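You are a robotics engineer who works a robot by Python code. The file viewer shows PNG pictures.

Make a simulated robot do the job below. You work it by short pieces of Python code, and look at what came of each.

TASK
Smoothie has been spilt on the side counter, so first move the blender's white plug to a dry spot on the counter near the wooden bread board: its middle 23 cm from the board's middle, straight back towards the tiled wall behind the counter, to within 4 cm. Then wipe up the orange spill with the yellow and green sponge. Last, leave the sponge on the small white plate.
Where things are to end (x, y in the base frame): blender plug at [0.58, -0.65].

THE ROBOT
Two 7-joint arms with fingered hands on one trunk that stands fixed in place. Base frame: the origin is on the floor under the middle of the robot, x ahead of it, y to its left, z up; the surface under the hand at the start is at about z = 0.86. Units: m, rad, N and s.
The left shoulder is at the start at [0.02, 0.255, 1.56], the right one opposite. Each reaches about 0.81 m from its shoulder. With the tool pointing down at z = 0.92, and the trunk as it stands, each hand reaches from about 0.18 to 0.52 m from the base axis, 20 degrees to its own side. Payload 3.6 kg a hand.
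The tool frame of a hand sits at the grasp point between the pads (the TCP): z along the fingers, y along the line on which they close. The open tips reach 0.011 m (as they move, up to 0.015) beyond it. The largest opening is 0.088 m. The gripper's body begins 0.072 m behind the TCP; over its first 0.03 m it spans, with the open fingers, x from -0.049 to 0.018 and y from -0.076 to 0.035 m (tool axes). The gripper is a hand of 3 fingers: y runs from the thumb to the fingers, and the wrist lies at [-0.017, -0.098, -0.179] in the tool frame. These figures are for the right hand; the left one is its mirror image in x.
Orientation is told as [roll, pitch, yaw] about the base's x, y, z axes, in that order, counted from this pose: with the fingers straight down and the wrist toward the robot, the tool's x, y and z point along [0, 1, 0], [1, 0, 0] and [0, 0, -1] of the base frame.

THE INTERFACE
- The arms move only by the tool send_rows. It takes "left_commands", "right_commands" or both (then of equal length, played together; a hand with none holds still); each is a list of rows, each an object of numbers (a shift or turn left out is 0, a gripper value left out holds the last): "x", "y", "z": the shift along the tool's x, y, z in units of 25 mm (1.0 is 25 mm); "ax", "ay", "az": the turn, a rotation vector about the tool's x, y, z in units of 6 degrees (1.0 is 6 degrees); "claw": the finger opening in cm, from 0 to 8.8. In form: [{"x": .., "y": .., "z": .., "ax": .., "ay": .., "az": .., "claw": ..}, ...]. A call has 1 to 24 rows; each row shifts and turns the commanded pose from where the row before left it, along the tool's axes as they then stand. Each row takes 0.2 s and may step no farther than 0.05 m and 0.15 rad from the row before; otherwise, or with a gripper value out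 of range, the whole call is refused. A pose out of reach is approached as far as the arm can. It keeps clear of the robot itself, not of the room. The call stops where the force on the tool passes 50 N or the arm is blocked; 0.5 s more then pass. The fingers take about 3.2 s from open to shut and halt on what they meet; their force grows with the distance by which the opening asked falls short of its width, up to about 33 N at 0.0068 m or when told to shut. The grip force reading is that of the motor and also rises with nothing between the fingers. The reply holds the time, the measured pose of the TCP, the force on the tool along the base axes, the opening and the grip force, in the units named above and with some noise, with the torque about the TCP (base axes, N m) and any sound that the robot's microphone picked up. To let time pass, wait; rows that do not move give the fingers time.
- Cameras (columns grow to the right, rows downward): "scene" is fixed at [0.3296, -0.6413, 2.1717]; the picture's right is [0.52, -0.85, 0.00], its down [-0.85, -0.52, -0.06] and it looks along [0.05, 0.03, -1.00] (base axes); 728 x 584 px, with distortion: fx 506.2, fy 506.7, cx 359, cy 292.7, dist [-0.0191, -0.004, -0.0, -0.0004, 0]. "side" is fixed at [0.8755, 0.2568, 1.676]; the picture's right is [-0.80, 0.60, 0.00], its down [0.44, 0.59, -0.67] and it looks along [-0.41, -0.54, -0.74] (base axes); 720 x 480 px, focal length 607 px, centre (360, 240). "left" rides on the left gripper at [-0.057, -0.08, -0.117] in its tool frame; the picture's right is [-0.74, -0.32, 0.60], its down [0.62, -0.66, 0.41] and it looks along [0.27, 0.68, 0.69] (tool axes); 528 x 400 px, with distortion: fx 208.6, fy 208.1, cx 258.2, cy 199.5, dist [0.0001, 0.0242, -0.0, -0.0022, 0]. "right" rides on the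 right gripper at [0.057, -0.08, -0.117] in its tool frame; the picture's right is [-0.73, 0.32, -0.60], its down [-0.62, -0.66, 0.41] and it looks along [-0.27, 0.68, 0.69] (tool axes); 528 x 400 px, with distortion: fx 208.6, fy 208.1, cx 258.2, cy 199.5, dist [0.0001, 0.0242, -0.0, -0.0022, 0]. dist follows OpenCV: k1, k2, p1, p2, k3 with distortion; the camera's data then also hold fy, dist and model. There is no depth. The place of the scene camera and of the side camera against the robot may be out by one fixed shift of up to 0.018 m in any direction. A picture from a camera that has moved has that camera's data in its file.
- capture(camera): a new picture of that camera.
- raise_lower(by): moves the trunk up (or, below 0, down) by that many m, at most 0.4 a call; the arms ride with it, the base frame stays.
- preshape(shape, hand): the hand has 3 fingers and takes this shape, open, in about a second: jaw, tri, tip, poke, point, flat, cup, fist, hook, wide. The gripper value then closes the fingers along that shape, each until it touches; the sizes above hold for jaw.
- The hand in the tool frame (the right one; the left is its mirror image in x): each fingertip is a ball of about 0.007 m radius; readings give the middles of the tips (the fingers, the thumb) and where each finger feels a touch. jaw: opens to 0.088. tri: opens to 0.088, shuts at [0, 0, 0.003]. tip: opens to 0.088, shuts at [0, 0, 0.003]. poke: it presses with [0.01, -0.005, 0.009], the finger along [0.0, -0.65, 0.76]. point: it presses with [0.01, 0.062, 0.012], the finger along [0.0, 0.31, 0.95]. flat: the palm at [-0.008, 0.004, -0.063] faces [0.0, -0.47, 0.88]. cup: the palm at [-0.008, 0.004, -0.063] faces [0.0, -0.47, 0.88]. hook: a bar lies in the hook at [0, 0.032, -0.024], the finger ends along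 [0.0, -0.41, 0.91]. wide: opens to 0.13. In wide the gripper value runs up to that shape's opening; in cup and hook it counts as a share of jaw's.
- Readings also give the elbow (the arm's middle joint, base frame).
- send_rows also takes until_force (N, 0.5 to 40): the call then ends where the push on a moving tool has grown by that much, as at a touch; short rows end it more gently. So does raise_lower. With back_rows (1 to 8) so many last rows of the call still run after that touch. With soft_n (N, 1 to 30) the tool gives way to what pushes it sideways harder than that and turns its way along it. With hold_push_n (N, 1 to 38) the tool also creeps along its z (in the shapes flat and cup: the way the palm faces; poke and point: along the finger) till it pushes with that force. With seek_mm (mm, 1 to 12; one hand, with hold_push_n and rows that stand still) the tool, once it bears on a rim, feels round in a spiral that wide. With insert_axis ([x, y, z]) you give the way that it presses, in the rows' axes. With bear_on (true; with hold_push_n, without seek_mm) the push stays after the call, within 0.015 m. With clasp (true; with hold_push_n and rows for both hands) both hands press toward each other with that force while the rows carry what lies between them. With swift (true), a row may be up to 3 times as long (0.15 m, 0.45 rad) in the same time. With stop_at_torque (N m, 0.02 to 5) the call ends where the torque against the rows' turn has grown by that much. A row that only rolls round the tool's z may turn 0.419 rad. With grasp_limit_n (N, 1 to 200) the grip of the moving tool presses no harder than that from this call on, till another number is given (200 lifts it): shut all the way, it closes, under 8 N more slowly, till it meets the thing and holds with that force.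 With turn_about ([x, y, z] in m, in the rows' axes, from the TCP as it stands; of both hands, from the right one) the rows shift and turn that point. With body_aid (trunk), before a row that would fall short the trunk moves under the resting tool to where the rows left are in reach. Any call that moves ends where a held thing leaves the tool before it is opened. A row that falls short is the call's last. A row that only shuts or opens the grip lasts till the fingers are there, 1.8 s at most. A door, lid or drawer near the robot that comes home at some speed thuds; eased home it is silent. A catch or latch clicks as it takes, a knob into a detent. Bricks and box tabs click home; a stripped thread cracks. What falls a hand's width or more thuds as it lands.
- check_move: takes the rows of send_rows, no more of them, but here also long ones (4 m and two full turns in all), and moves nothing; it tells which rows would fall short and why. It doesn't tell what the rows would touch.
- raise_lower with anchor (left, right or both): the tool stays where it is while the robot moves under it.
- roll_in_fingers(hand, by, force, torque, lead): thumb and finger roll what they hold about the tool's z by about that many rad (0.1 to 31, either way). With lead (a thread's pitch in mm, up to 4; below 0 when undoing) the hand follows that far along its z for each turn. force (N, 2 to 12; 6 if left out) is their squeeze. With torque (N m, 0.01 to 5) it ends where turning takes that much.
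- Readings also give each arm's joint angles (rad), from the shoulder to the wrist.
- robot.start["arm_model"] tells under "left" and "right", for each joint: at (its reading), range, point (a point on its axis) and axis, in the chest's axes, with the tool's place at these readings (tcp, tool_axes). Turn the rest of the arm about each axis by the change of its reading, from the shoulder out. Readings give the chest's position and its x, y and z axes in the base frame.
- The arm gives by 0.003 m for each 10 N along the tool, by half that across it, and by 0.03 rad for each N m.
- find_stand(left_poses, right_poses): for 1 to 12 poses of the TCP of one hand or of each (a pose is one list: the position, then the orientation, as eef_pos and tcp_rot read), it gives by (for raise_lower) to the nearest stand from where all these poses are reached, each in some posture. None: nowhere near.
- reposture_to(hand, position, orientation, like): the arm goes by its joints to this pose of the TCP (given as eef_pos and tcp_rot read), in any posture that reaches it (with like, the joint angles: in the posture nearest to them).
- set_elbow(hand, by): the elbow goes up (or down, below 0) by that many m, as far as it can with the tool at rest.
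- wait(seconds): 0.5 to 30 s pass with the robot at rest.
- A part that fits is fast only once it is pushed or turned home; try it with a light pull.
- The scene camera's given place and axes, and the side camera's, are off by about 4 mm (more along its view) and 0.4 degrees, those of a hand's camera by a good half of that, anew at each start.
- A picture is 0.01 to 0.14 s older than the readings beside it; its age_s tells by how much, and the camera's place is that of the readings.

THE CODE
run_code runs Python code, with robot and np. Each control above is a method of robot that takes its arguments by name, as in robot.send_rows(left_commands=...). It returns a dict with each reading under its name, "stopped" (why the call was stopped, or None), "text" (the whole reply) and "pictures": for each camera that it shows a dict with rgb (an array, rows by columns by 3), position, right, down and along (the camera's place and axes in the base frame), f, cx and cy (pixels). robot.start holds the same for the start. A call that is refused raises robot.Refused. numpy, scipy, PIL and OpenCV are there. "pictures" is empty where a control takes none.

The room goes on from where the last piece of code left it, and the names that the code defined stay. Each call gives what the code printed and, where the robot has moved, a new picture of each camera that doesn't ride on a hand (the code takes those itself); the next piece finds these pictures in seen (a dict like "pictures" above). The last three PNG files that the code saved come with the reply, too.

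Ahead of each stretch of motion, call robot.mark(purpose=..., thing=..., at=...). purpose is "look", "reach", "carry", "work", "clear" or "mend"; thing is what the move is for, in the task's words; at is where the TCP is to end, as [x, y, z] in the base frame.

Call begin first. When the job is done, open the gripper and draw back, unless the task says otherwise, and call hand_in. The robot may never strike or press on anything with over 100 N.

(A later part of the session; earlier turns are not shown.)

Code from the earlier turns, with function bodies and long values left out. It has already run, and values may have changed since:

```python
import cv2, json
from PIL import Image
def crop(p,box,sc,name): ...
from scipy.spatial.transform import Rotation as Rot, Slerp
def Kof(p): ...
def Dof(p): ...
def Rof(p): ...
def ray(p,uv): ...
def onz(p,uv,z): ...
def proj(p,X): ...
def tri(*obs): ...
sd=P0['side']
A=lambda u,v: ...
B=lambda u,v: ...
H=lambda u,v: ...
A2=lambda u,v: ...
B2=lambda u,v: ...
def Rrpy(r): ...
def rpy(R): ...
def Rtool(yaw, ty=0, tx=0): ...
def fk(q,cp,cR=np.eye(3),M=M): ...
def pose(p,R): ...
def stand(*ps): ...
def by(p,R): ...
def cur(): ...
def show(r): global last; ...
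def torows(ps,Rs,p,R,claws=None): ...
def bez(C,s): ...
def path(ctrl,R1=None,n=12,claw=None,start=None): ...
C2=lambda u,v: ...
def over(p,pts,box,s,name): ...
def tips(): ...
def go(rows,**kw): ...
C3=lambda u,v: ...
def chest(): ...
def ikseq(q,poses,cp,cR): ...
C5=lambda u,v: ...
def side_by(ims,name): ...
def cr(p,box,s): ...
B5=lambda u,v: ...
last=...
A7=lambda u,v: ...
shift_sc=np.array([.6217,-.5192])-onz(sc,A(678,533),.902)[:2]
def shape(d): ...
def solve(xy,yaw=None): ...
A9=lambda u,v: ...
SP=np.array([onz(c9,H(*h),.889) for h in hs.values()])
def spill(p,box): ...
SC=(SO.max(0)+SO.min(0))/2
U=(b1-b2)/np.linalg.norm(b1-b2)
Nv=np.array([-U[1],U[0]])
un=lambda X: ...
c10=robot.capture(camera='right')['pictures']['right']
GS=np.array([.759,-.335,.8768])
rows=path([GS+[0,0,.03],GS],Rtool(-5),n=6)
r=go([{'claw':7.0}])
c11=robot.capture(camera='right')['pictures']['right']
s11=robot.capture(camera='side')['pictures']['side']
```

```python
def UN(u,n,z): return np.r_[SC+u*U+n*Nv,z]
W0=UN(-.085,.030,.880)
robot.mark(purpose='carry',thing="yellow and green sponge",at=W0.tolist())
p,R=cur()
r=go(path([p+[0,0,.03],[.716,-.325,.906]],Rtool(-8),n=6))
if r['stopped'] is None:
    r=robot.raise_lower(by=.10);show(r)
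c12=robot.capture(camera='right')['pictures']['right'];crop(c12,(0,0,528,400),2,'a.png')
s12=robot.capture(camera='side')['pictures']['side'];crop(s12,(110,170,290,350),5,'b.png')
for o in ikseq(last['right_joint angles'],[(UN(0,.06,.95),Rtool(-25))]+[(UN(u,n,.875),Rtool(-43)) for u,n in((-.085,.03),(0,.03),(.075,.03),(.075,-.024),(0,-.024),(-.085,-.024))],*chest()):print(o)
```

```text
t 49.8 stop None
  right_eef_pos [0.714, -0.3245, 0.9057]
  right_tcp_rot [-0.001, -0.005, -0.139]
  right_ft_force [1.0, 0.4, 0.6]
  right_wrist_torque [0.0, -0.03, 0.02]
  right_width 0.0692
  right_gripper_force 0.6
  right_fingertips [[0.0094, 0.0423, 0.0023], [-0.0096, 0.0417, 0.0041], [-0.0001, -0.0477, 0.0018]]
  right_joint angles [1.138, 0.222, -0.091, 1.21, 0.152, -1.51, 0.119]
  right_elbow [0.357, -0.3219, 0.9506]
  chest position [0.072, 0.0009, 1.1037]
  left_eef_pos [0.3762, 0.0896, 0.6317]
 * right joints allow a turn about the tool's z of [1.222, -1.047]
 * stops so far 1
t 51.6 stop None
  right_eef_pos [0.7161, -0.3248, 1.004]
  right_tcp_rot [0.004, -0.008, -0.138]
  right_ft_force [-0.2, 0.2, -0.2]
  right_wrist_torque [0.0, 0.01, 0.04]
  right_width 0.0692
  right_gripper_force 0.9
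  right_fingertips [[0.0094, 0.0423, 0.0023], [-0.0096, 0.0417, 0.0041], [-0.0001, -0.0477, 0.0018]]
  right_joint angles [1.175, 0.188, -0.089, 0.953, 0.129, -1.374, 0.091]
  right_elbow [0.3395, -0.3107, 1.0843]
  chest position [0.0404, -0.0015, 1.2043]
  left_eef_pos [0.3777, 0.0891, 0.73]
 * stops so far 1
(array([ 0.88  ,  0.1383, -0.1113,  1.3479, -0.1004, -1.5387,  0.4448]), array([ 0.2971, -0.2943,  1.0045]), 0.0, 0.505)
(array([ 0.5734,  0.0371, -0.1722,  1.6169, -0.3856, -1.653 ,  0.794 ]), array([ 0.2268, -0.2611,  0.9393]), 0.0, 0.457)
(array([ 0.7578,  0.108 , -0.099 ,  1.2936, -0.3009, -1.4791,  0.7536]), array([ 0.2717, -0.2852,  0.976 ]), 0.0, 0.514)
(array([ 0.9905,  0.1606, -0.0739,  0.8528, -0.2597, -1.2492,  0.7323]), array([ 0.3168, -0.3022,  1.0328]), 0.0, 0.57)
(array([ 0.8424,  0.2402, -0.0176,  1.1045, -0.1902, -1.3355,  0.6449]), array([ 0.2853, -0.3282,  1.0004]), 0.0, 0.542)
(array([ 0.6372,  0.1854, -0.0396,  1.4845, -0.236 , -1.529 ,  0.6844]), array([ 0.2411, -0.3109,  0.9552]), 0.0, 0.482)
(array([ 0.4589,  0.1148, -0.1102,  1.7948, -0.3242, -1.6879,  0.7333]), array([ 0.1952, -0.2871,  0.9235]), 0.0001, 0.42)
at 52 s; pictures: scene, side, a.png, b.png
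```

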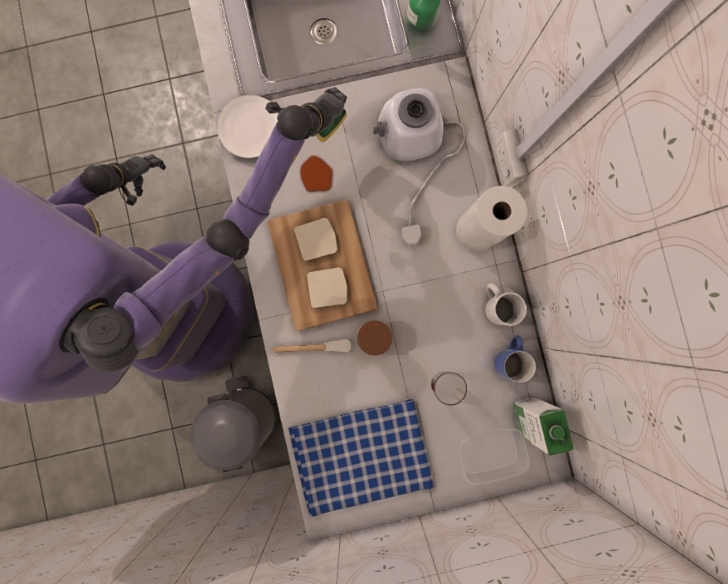

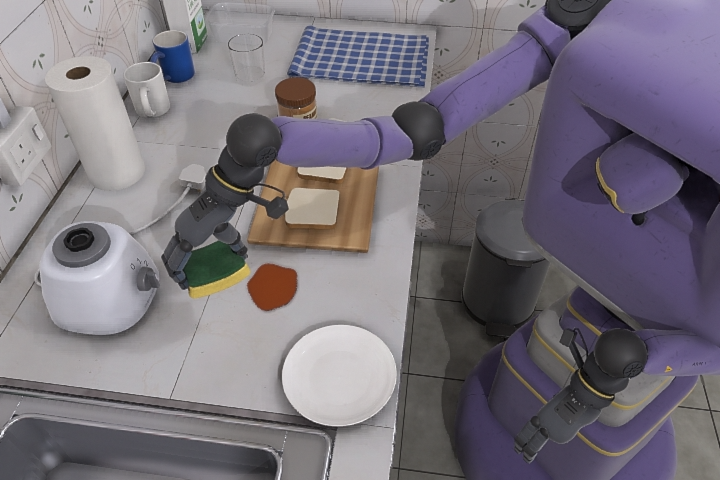

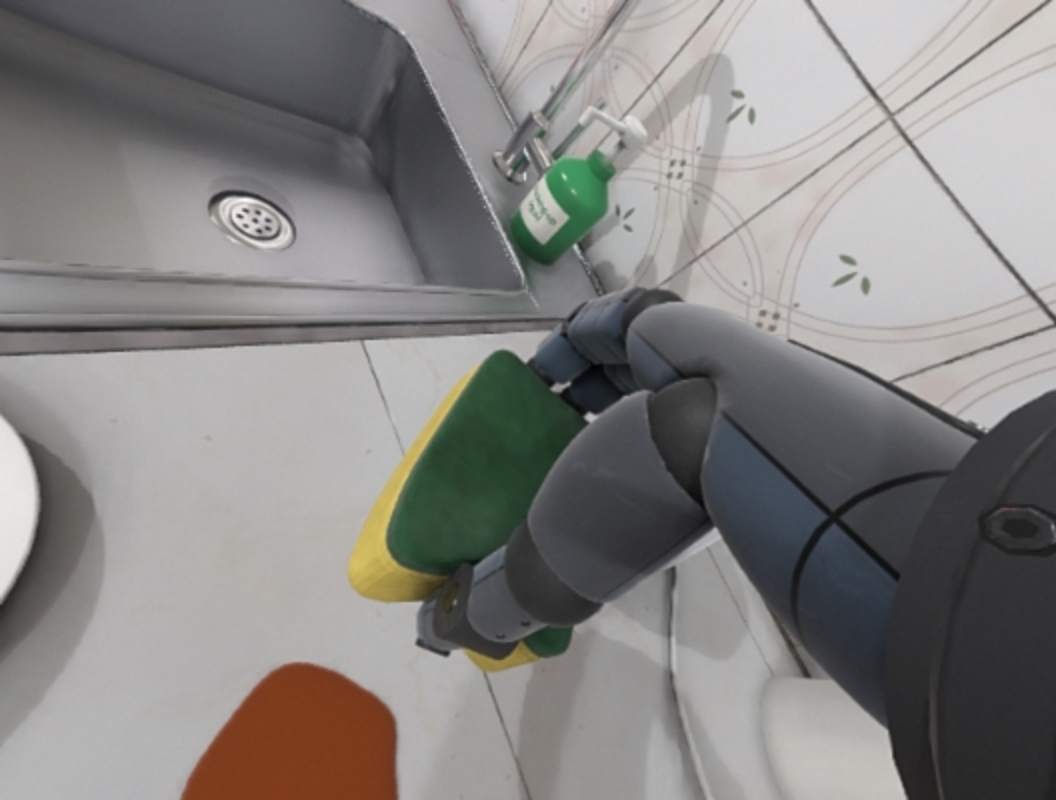

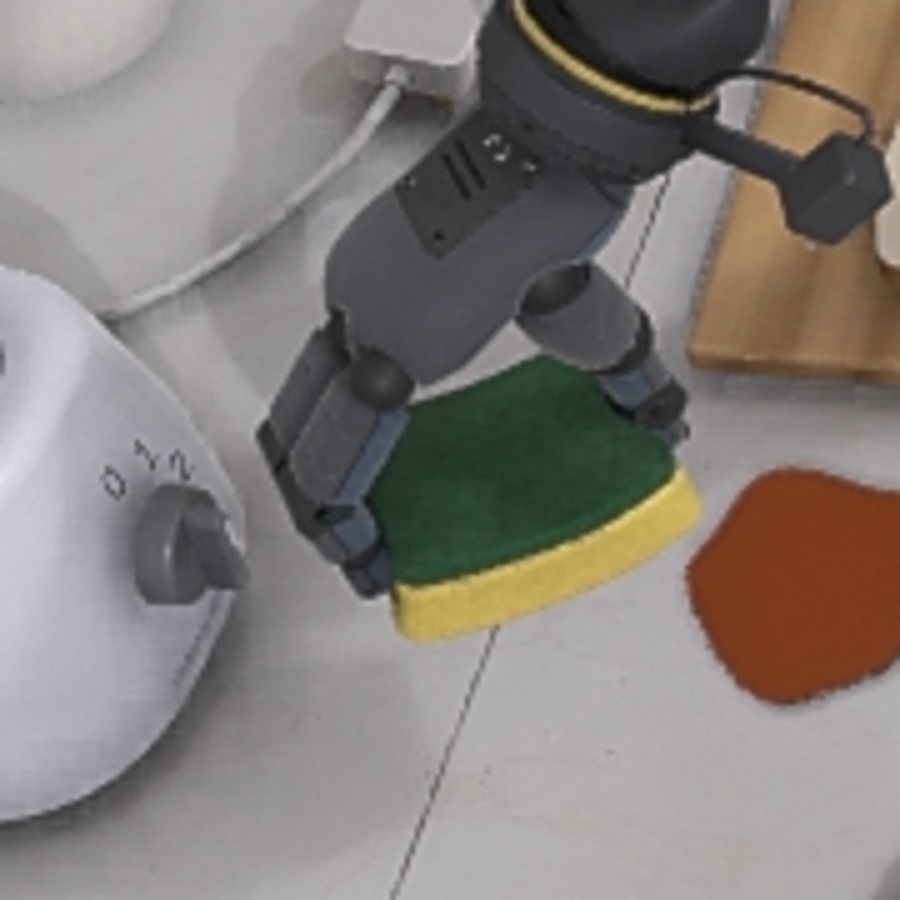

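```python
W0=UN(.078,.030,.879)
robot.mark(purpose='carry',thing="yellow and green sponge",at=W0.tolist())
r=go(path([W0+[0,0,.06],W0],Rtool(-43),n=10,claw=6.0)+[{},{}])
c12=robot.capture(camera='right')['pictures']['right'];crop(c12,(0,0,528,400),2,'a.png')
s12=robot.capture(camera='side')['pictures']['side'];crop(s12,(150,200,330,350),5,'b.png')
```

```text
t 53.1 stop stopped in row 6 (right hand): the held thing left the tool; the commanded pose is now the measured one
  right_eef_pos [0.6915, -0.3706, 0.9289]
  right_tcp_rot [-0.003, 0.0, -0.522]
  right_ft_force [-0.7, -1.2, 0.6]
  right_wrist_torque [-0.02, -0.04, 0.0]
  right_width 0.0563
  right_gripper_force 0.0
  right_fingertips [[0.0105, 0.0361, 0.0037], [-0.0097, 0.0372, 0.0028], [-0.0003, -0.0372, 0.0033]]
  right_joint angles [1.007, 0.202, -0.072, 1.009, -0.096, -1.333, 0.454]
  right_elbow [0.3169, -0.3144, 1.0391]
  chest position [0.0394, -0.0005, 1.2035]
  left_eef_pos [0.3768, 0.0899, 0.7308]
 * right joints allow a turn about the tool's z of [0.698, -1.047]
 * stops so far 1
 * stopped in row 6 (right hand) the held thing left the tool; the commanded pose is now the measured one
at 53 s; pictures: scene, side, a.png, b.png
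```

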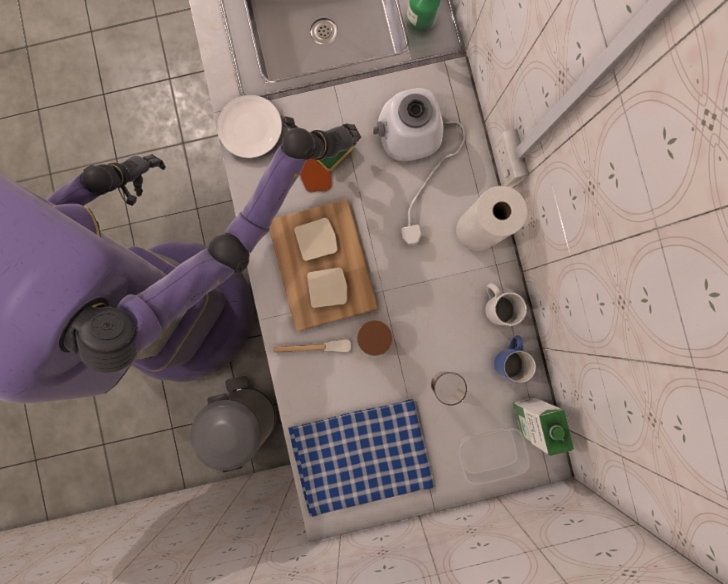

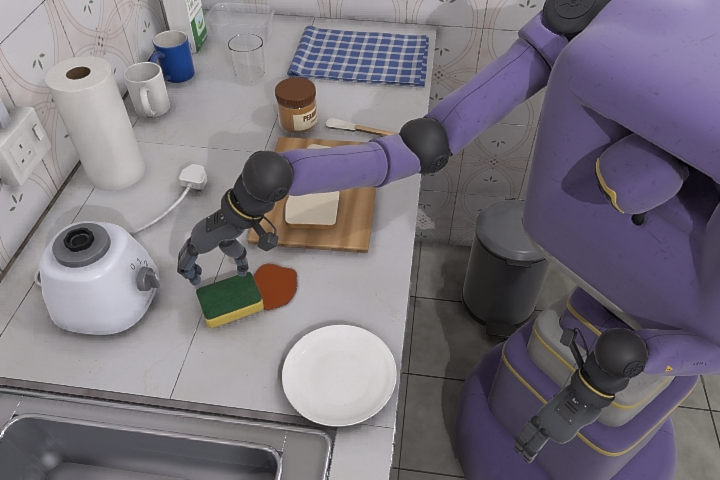

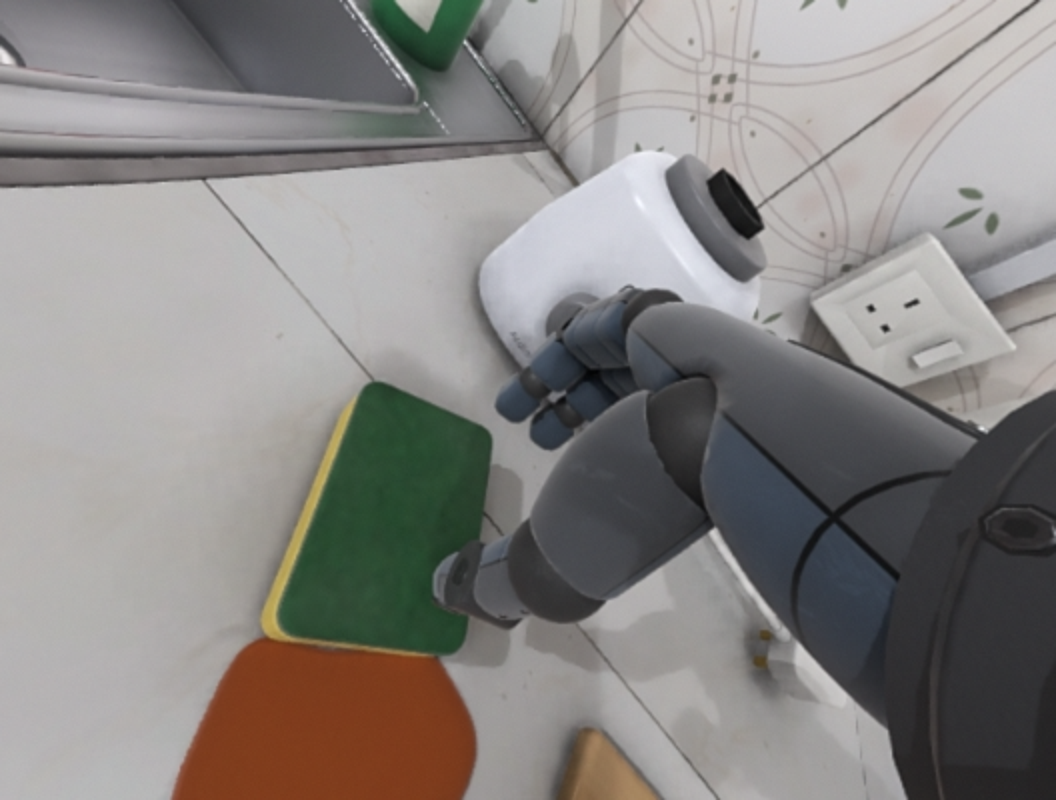

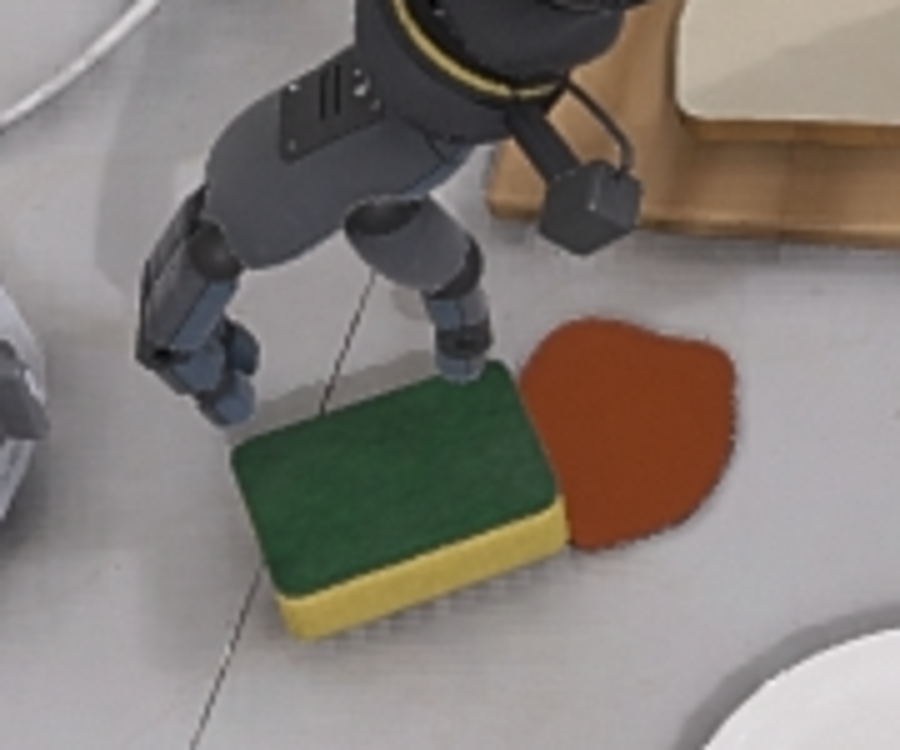

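```python
SP=np.array([onz(c12,H(*h),.888) for h in[(367,376),(495,428),(463,659),(271,631)]]);SPc=SP.mean(0);print(SP,SPc,un(SPc))
for i,j in((3,0),(2,1),(1,0),(2,3)):
    v=SP[j]-SP[i];print(np.linalg.norm(v),np.degrees(np.arctan2(v[1],v[0])))
p,R=cur()
for yaw,ty in((-95,25),(-100,25),(-100,30),(-105,30),(-108,35)):
    g=np.r_[SPc[:2],.879]+[-.005,.001,0]
    o=ikseq(last['right_joint angles'],[(g+[0,0,.05],Rtool(-70,ty*.7)),(g+[0,0,.04],Rtool(yaw,ty)),(g,Rtool(yaw,ty))],*chest())
    print(yaw,ty,o[1][0],o[2]);print('   ',robot.check_move(right_commands=path([g+[0,0,.05],g],Rtool(yaw,ty),n=18))['text'][:260])
```

```text
[[ 0.7466 -0.3285  0.888 ]
 [ 0.7347 -0.3934  0.888 ]
 [ 0.6385 -0.3719  0.888 ]
 [ 0.6538 -0.3078  0.888 ]] [ 0.6934 -0.3504  0.888 ] [[0.0615 0.0525]]
0.09509019919838646 -12.588533336443971
0.09861605348381214 -12.616394893786833
0.066029698073371 79.57902714745256
0.06594251923757934 76.51782377149033
-95 25 [ 0.9988 -0.0234  0.0105  0.9159 -0.7093 -1.4761  1.7574] (array([ 0.9815, -0.0204,  0.0066,  0.8102, -0.7161, -1.3834,  1.8391]), array([ 0.3171, -0.2473,  1.0276]), 0.0, 0.574)
    every row is in reach
right fingertips at the last pose, as now bent (base frame): [[0.697, -0.387, 0.88], [0.679, -0.386, 0.871], [0.694, -0.313, 0.876]]
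-100 25 [ 1.0477 -0.0351  0.0111  0.8214 -0.7458 -1.5026  1.8596] (array([ 1.039 , -0.0319,  0.0075,  0.6998, -0.7514, -1.407 ,  1.9487]), array([ 0.3267, -0.2437,  1.0428]), 0.0001, 0.584)
    every row is in reach
right fingertips at the last pose, as now bent (base frame): [[0.693, -0.388, 0.88], [0.675, -0.385, 0.871], [0.697, -0.313, 0.875]]
-100 30 [ 0.9775 -0.0484  0.0253  0.9267 -0.7842 -1.4574  1.8857] (array([ 0.9626, -0.0435,  0.021 ,  0.8161, -0.7919, -1.3686,  1.9752]), array([ 0.3136, -0.2405,  1.0228]), 0.0, 0.574)
    every row is in reach
right fingertips at the last pose, as now bent (base frame): [[0.693, -0.388, 0.881], [0.676, -0.385, 0.871], [0.697, -0.314, 0.876]]
-105 30 [ 1.0305 -0.059   0.026   0.8246 -0.8207 -1.4879  1.9908] (array([ 1.0258, -0.0538,  0.022 ,  0.6952, -0.827 , -1.3959,  2.089 ]), array([ 0.3244, -0.2373,  1.0394]), 0.0, 0.584)
    every row is in reach
right fingertips at the last pose, as now bent (base frame): [[0.69, -0.388, 0.881], [0.673, -0.383, 0.871], [0.7, -0.314, 0.876]]
-108 35 [ 0.9998 -0.0801  0.0393  0.8495 -0.8913 -1.4595  2.089 ] (array([ 0.9967, -0.0728,  0.0347,  0.7171, -0.8992, -1.3732,  2.1945]), array([ 0.3192, -0.2318,  1.0319]), 0.0, 0.582)
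    every row is in reach
right fingertips at the last pose, as now bent (base frame): [[0.688, -0.388, 0.882], [0.672, -0.383, 0.87], [0.703, -0.315, 0.876]]
at 53 s; pictures: scene, side
```

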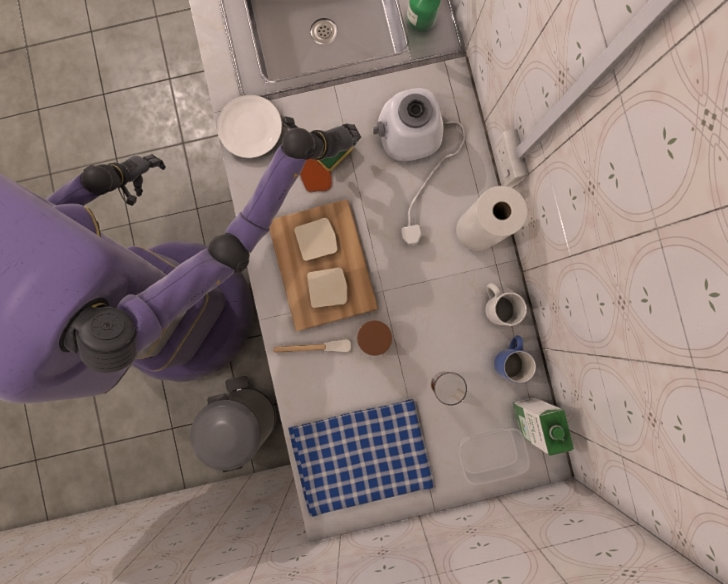

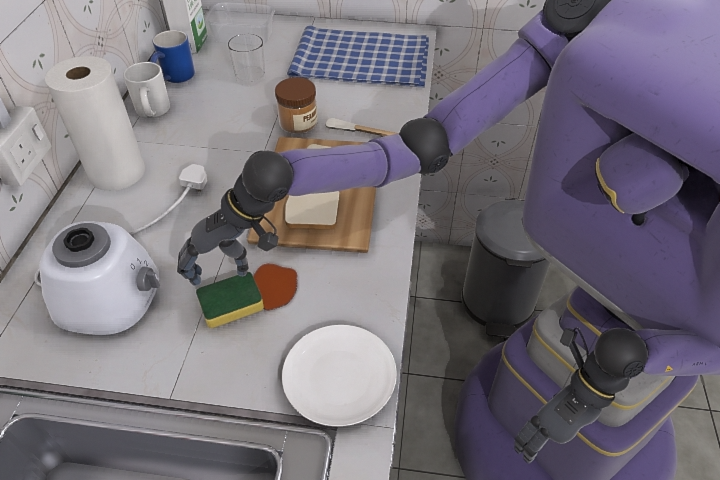

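```python
TY=25
g=np.array([.690,-.350,.8808]);p,R=cur()
robot.mark(purpose='mend',thing="yellow and green sponge, dropped beside the spill",at=g.tolist())
n=20;sl=Slerp([0,1],Rot.from_matrix([R,Rtool(-99,TY)]));ease=lambda t:(1-np.cos(np.pi*np.clip(t,0,1)))/2
ps=[];Rs=[]
for i in range(1,n+1):
    a=ease(i/15);b=ease((i-11)/9)
    ps.append(np.r_[p[:2]+(g[:2]-p[:2])*ease(i/12),p[2]+(g[2]-p[2])*b]);Rs.append(sl(a).as_matrix())
r=go(torows(ps,Rs,p,R,[9.0]*n))
c13=robot.capture(camera='right')['pictures']['right'];print(np.array(tips()))
if r['stopped'] is None and abs(r['right_ft_force'][2])<2.5:
    r=go([{'claw':4.6},{}])
c14=robot.capture(camera='right')['pictures']['right'];side_by([cr(c13,(130,110,340,360),3),cr(c14,(130,110,340,360),3)],'a.png')
s12=robot.capture(camera='side')['pictures']['side'];crop(s12,(150,220,330,370),5,'b.png');print(np.array(tips()))
```

```text
t 57.9 stop None
  right_eef_pos [0.6915, -0.3502, 0.8807]
  right_tcp_rot [0.439, 0.001, -1.727]
  right_ft_force [-0.3, 0.6, 0.1]
  right_wrist_torque [0.0, 0.01, 0.04]
  right_width 0.0822
  right_gripper_force 0.0
  right_fingertips [[0.0095, 0.0528, 0.0031], [-0.0103, 0.0528, 0.003], [-0.0001, -0.0538, 0.0003]]
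  right_joint angles [1.026, 0.01, -0.103, 0.737, -0.639, -1.436, 1.953]
  right_elbow [0.325, -0.255, 1.0401]
  chest position [0.0393, -0.0002, 1.2039]
  left_eef_pos [0.3767, 0.0901, 0.7309]
 * right joints allow a turn about the tool's z of [0.175, -2.094]
 * stops so far 1
[[ 0.6931 -0.4039  0.8819]
 [ 0.6753 -0.4011  0.8736]
 [ 0.6999 -0.2971  0.8804]]
t 59.6 stop None
  right_eef_pos [0.6914, -0.3504, 0.8805]
  right_tcp_rot [0.435, 0.002, -1.726]
  right_ft_force [0.1, -0.6, -0.6]
  right_wrist_torque [-0.01, 0.02, -0.01]
  right_width 0.0342
  right_gripper_force 3.7
  right_fingertips [[0.0107, 0.0285, 0.003], [-0.0103, 0.0282, 0.0033], [-0.0002, -0.019, 0.0018]]
  right_joint angles [1.026, 0.01, -0.103, 0.735, -0.639, -1.436, 1.953]
  right_elbow [0.325, -0.255, 1.0401]
  chest position [0.0393, -0.0002, 1.2039]
  left_eef_pos [0.3767, 0.0901, 0.7309]
 * left_mean force [0.08, 0.02, -0.06]
 * right_mean force [-0.09, -0.14, 0.31]
 * right joints allow a turn about the tool's z of [0.175, -2.094]
 * stops so far 1
[[ 0.6978 -0.3803  0.8822]
 [ 0.6792 -0.377   0.8731]
 [ 0.6949 -0.3317  0.8788]]
at 60 s; pictures: scene, side, a.png, b.png
```

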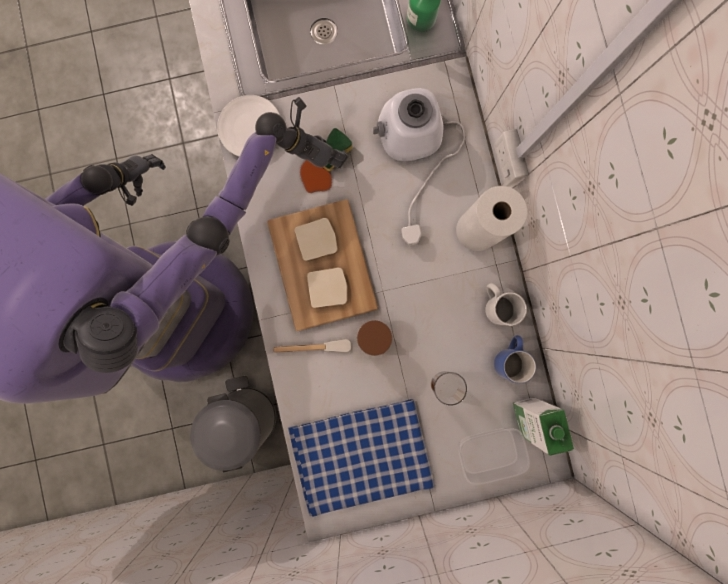

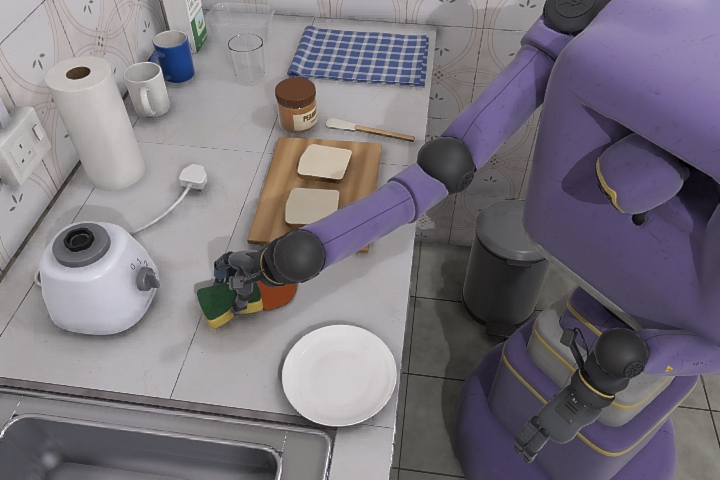

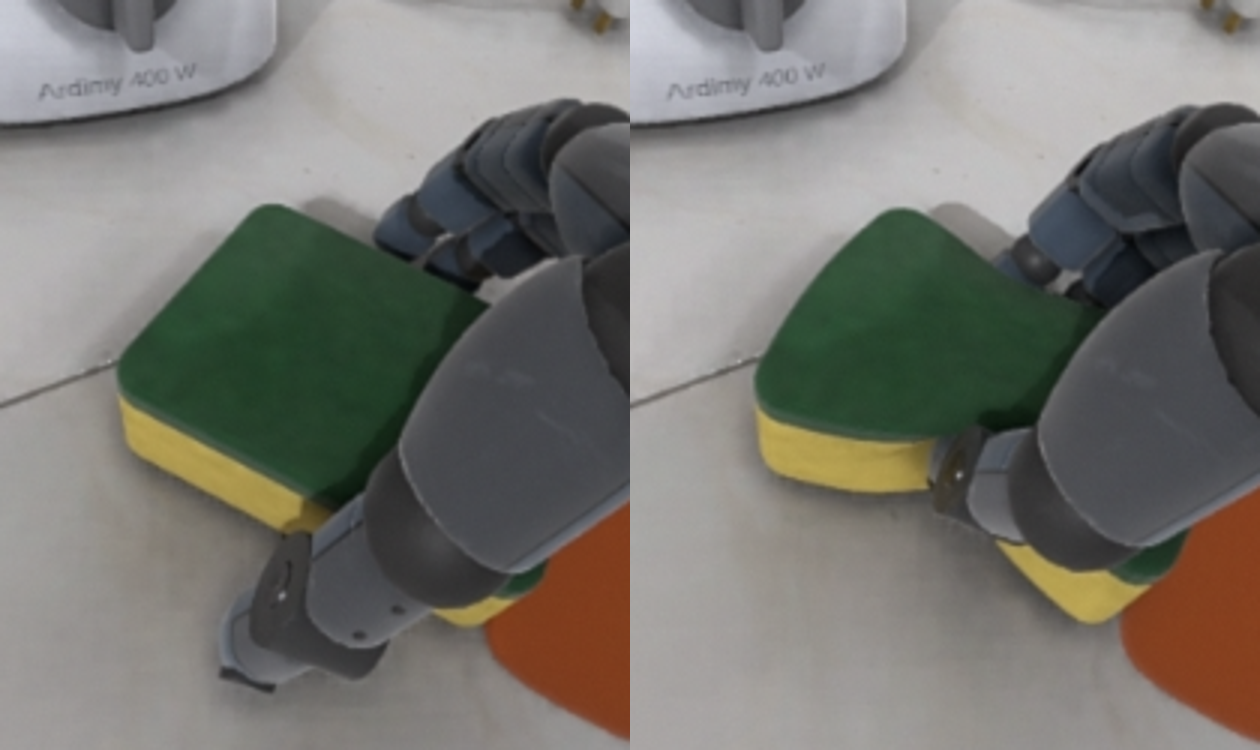

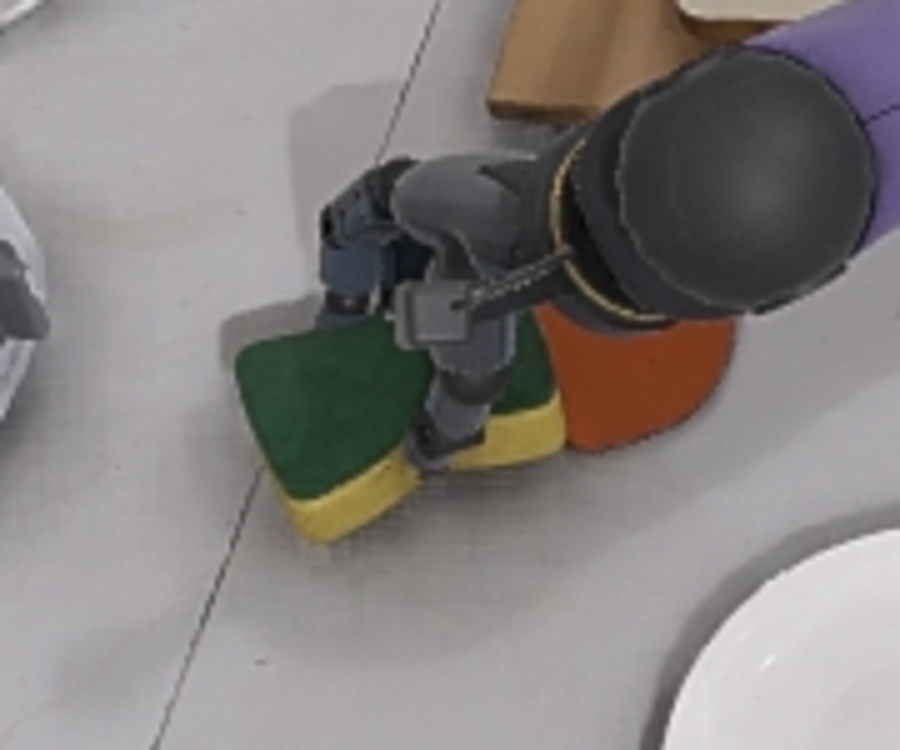

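```python
p,R=cur();DOWN=[float(v) for v in R.T@np.array([0,0,-1.])];print(un(p),DOWN)
for o in ikseq(last['right_joint angles'],[(UN(u,n,.877),Rtool(y,TY)) for u,n,y in((0,.025,-80),(-.07,.02,-62),(-.07,-.015,-62),(0,-.015,-62),(.07,-.015,-62))],*chest()):print(o)
E=UN(-.072,.018,p[2])
robot.mark(purpose='work',thing="orange spill",at=E.tolist())
rows=[{},{},{}]+path([UN(.03,.02,p[2]),E],Rtool(-62,TY),n=18)
r=go(rows,hold_push_n=3,insert_axis=DOWN)
def look():
    global ch,ss,sn
    ch=robot.capture(camera='right')['pictures']['right'];crop(ch,(0,0,528,400),2,'a.png')
    ss=robot.capture(camera='side')['pictures']['side'];sn=robot.capture(camera='scene')['pictures']['scene']
    side_by([cr(ss,(190,220,350,360),4),cr(sn,(250,105,390,245),4)],'b.png')
look();print(np.array(tips()))
```

```text
[[0.0601 0.0512]] [-0.4214095585461263, 0.0019999986666669467, 0.9068682285598566]
(array([ 0.6517,  0.0818, -0.1215,  1.4021, -0.4776, -1.4872,  1.5628]), array([ 0.2459, -0.2753,  0.9539]), 0.0, 0.496)
(array([ 0.4334,  0.1353, -0.1643,  1.7602, -0.3039, -1.4846,  1.3314]), array([ 0.1868, -0.2907,  0.9203]), 0.0, 0.428)
(array([ 0.3567,  0.1865, -0.1141,  1.8605, -0.2533, -1.4946,  1.3001]), array([ 0.1643, -0.3079,  0.9138]), 0.0, 0.406)
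(array([ 0.5014,  0.2432, -0.059 ,  1.6189, -0.1644, -1.3764,  1.2501]), array([ 0.2035, -0.3268,  0.936 ]), 0.0, 0.456)
(array([ 0.6761,  0.2914, -0.0372,  1.3089, -0.1007, -1.2241,  1.1943]), array([ 0.2455, -0.3419,  0.9689]), 0.0, 0.512)
t 64.5 stop None
  right_eef_pos [0.5725, -0.2866, 0.8781]
  right_tcp_rot [0.44, -0.01, -1.09]
  right_ft_force [1.1, -1.5, 2.2]
  right_wrist_torque [0.01, 0.02, 0.03]
  right_width 0.0427
  right_gripper_force 0.9
  right_fingertips [[0.0103, 0.0304, 0.0046], [-0.0096, 0.0309, 0.0034], [-0.0002, -0.0271, 0.0025]]
  right_joint angles [0.414, 0.119, -0.154, 1.787, -0.33, -1.485, 1.319]
  right_elbow [0.1826, -0.2857, 0.9165]
  chest position [0.0397, -0.0011, 1.2041]
  left_eef_pos [0.3767, 0.09, 0.7309]
 * right joints allow a turn about the tool's z of [2.618, -1.571]
 * stops so far 1
[[ 0.5966 -0.3083  0.8786]
 [ 0.5804 -0.3174  0.8712]
 [ 0.5608 -0.2622  0.8755]]
at 65 s; pictures: scene, side, a.png, b.png
```

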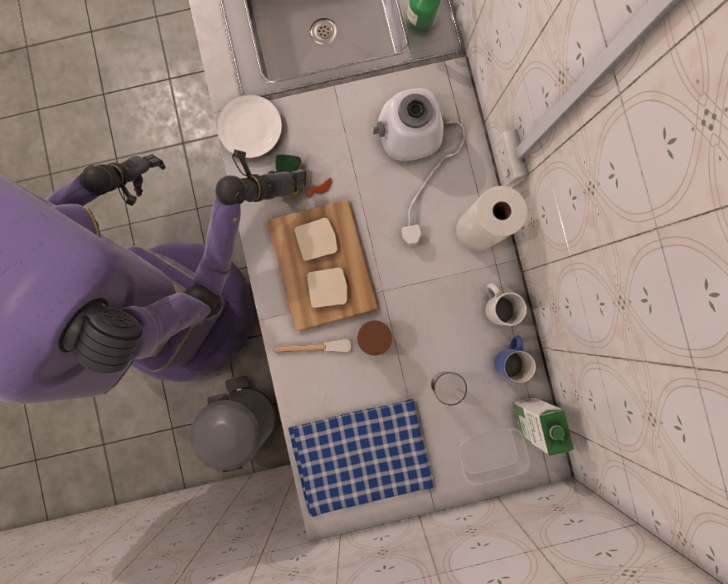

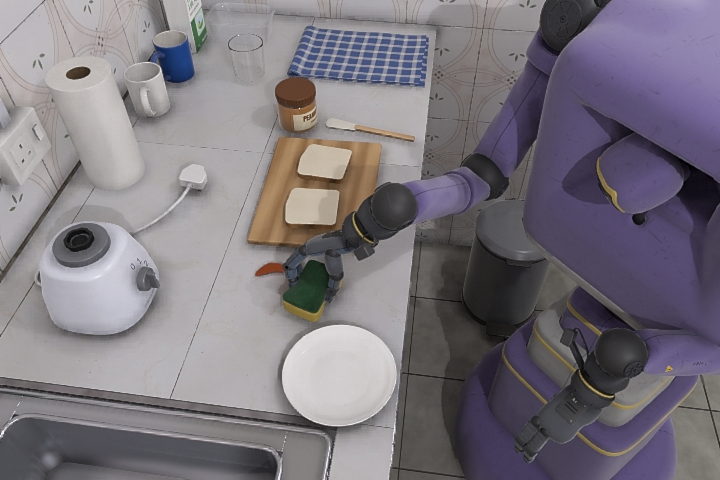

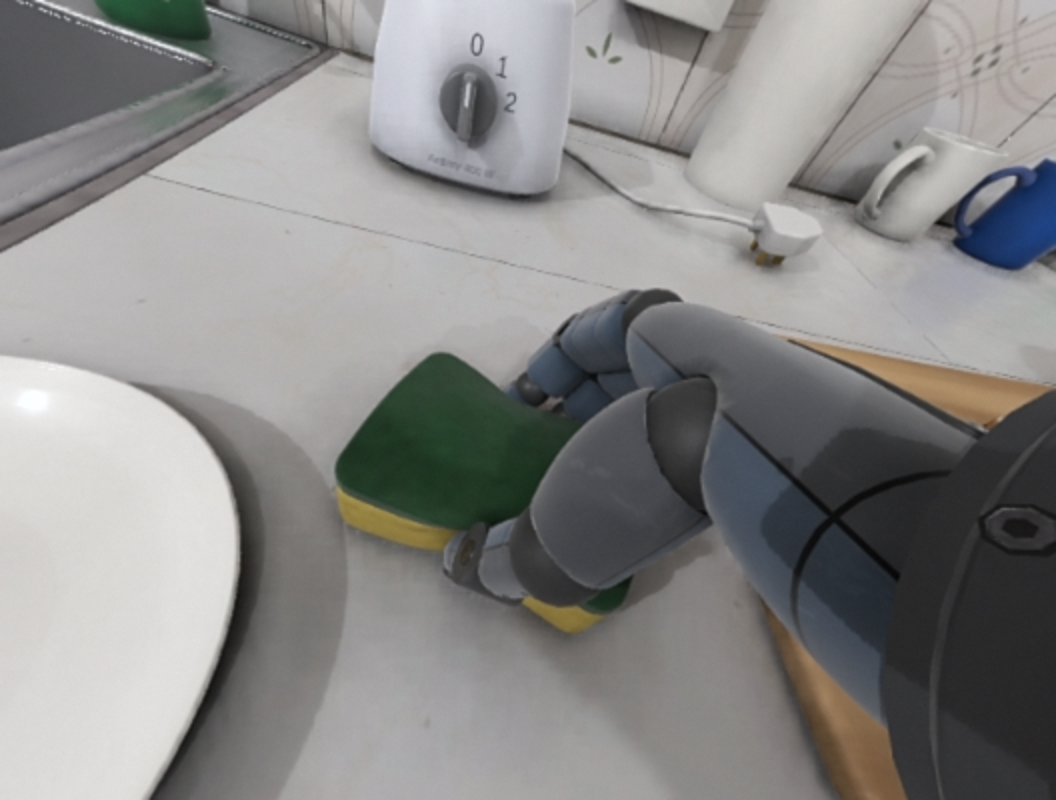

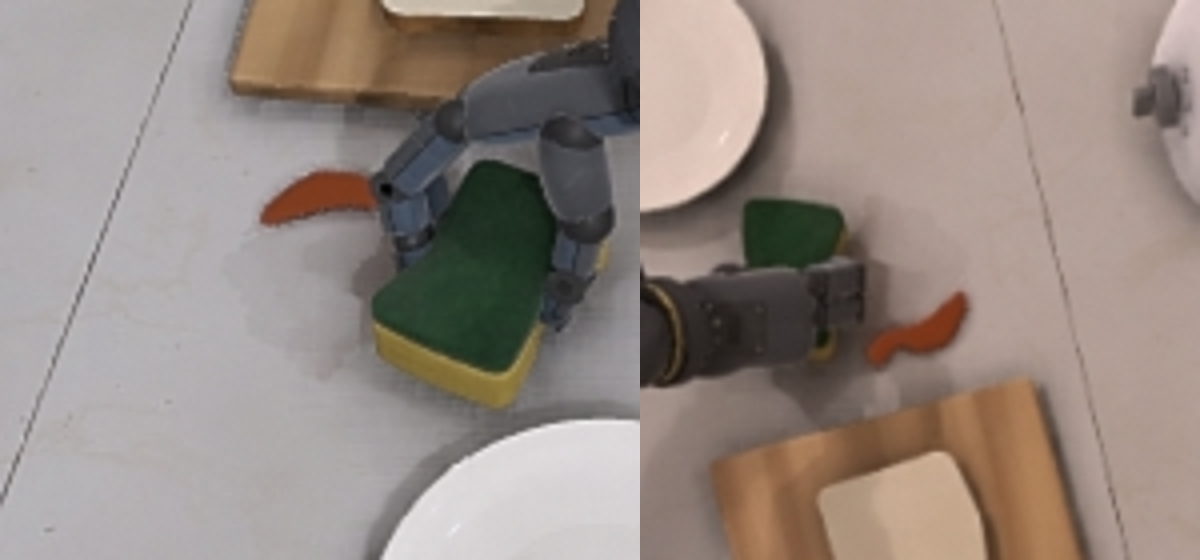

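```python
m=spill(sn,(290,145,345,200));X=np.array([onz(sn,(c[1],c[0]),.863)[:2]+shift_sc for c in np.argwhere(m)]);print(un(X).min(0),un(X).max(0))
p,R=cur();DOWN=[float(v) for v in R.T@np.array([0,0,-1.])];z=p[2]
E=UN(.072,-.004,z)
robot.mark(purpose='work',thing="orange spill",at=E.tolist())
rows=path([UN(-.075,-.03,z),UN(-.05,-.014,z),UN(.02,-.014,z),E],Rtool(-58,TY),n=21,claw=4.0)
r=go(rows,hold_push_n=3,insert_axis=DOWN)
look();print(np.array(tips()),un(cur()[0]))
```

```text
[-0.0348 -0.0464] [ 0.0332 -0.0182]
t 69.1 stop None
  right_eef_pos [0.661, -0.3963, 0.8768]
  right_tcp_rot [0.434, 0.005, -1.012]
  right_ft_force [-1.1, -0.1, 2.1]
  right_wrist_torque [0.02, -0.02, -0.01]
  right_width 0.0404
  right_gripper_force 1.9
  right_fingertips [[0.0099, 0.0291, 0.0038], [-0.01, 0.0287, 0.0048], [-0.0002, -0.0271, 0.0025]]
  right_joint angles [0.693, 0.271, -0.019, 1.288, -0.073, -1.203, 1.108]
  right_elbow [0.2502, -0.3383, 0.9719]
  chest position [0.0397, -0.0012, 1.204]
  left_eef_pos [0.3767, 0.09, 0.731]
 * right joints allow a turn about the tool's z of [1.222, -1.92]
 * stops so far 1
[[ 0.6854 -0.4154  0.8774]
 [ 0.6702 -0.4243  0.8681]
 [ 0.6474 -0.3729  0.8746]] [[ 0.0693 -0.0031]]
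at 69 s; pictures: scene, side, a.png, b.png
```

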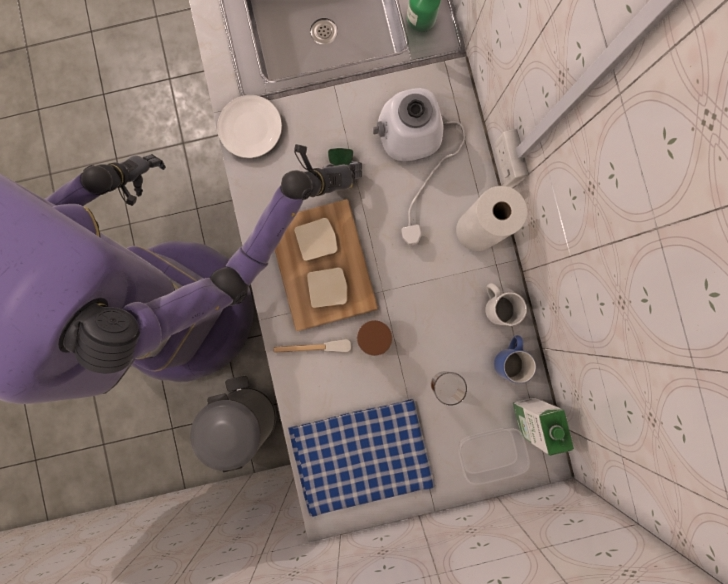

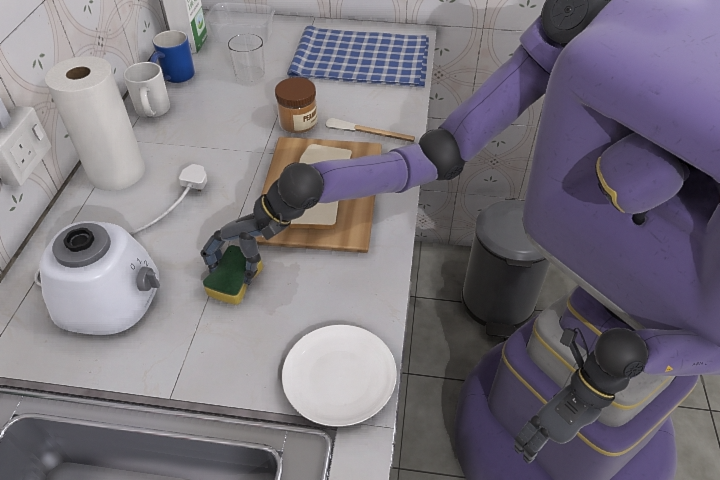

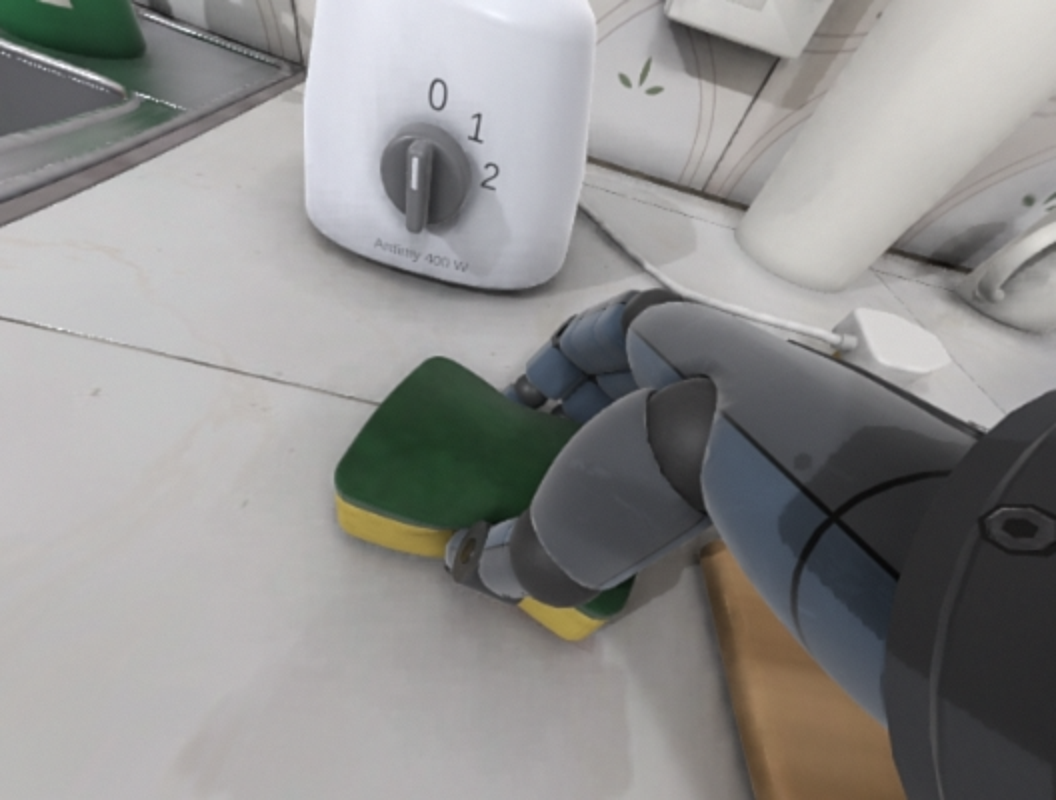

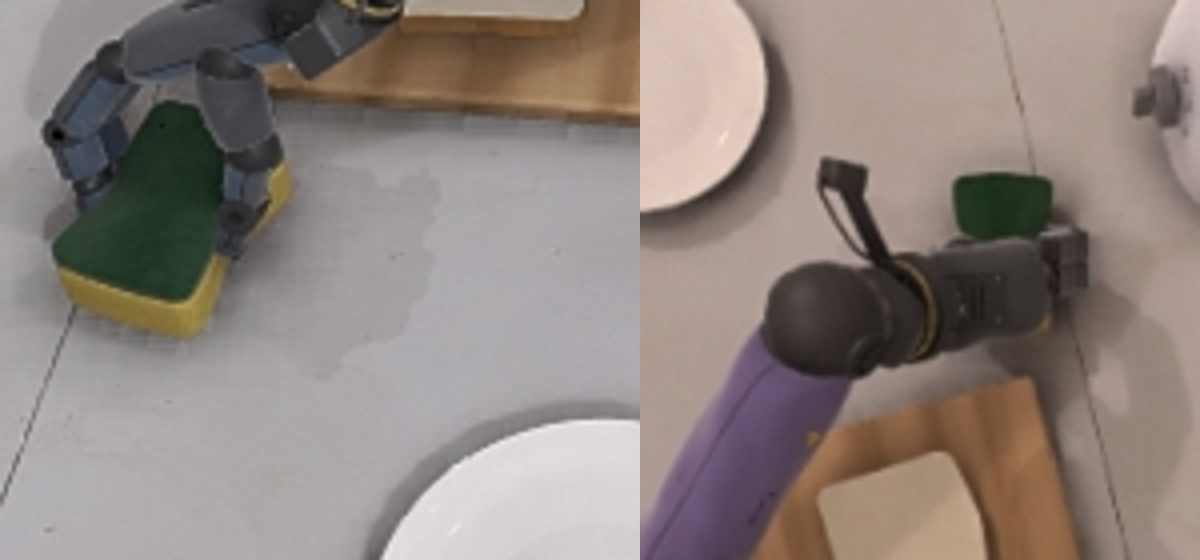

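```python
ss_prev=ss
p,R=cur();DOWN=[float(v) for v in R.T@np.array([0,0,-1.])];z=p[2]
E=UN(-.082,.012,z)
robot.mark(purpose='work',thing="orange spill",at=E.tolist())
r=go(path([UN(0,.003,z),UN(-.05,0,z),E],Rtool(-55,TY),n=18),hold_push_n=2.7,insert_axis=DOWN)
look();print(np.array(tips()),un(cur()[0]))
def ratio(p,p0,box,s):
    a=cv2.GaussianBlur(p['rgb'].astype(np.float32),(0,0),1)[box[1]:box[3],box[0]:box[2]];b=cv2.GaussianBlur(p0['rgb'].astype(np.float32),(0,0),1)[box[1]:box[3],box[0]:box[2]]
    med=np.median(a.reshape(-1,3),0);o=np.clip((a/med-1)*700+140,0,255).astype(np.uint8)
    return Image.fromarray(o).resize((o.shape[1]*s,o.shape[0]*s),Image.BICUBIC)
side_by([ratio(ss_prev,sd,(190,230,330,350),4),ratio(ss,sd,(190,230,330,350),4)],'c.png')
```

```text
t 73.0 stop None
  right_eef_pos [0.5603, -0.2834, 0.878]
  right_tcp_rot [0.436, -0.001, -0.955]
  right_ft_force [1.3, -0.6, 2.7]
  right_wrist_torque [-0.06, -0.03, -0.01]
  right_width 0.0404
  right_gripper_force 1.4
  right_fingertips [[0.0101, 0.0308, 0.0034], [-0.0092, 0.0311, 0.0045], [0.0006, -0.0262, 0.0027]]
  right_joint angles [0.368, 0.134, -0.113, 1.847, -0.229, -1.443, 1.185]
  right_elbow [0.1676, -0.2932, 0.9123]
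  chest position [0.0395, -0.0012, 1.2041]
  left_eef_pos [0.3767, 0.09, 0.731]
 * right joints allow a turn about the tool's z of [2.967, -1.571]
 * stops so far 1
[[ 0.5867 -0.3024  0.8792]
 [ 0.573  -0.3125  0.8701]
 [ 0.5465 -0.261   0.8758]] [[-0.0814  0.0104]]
at 73 s; pictures: scene, side, a.png, b.png, c.png
```

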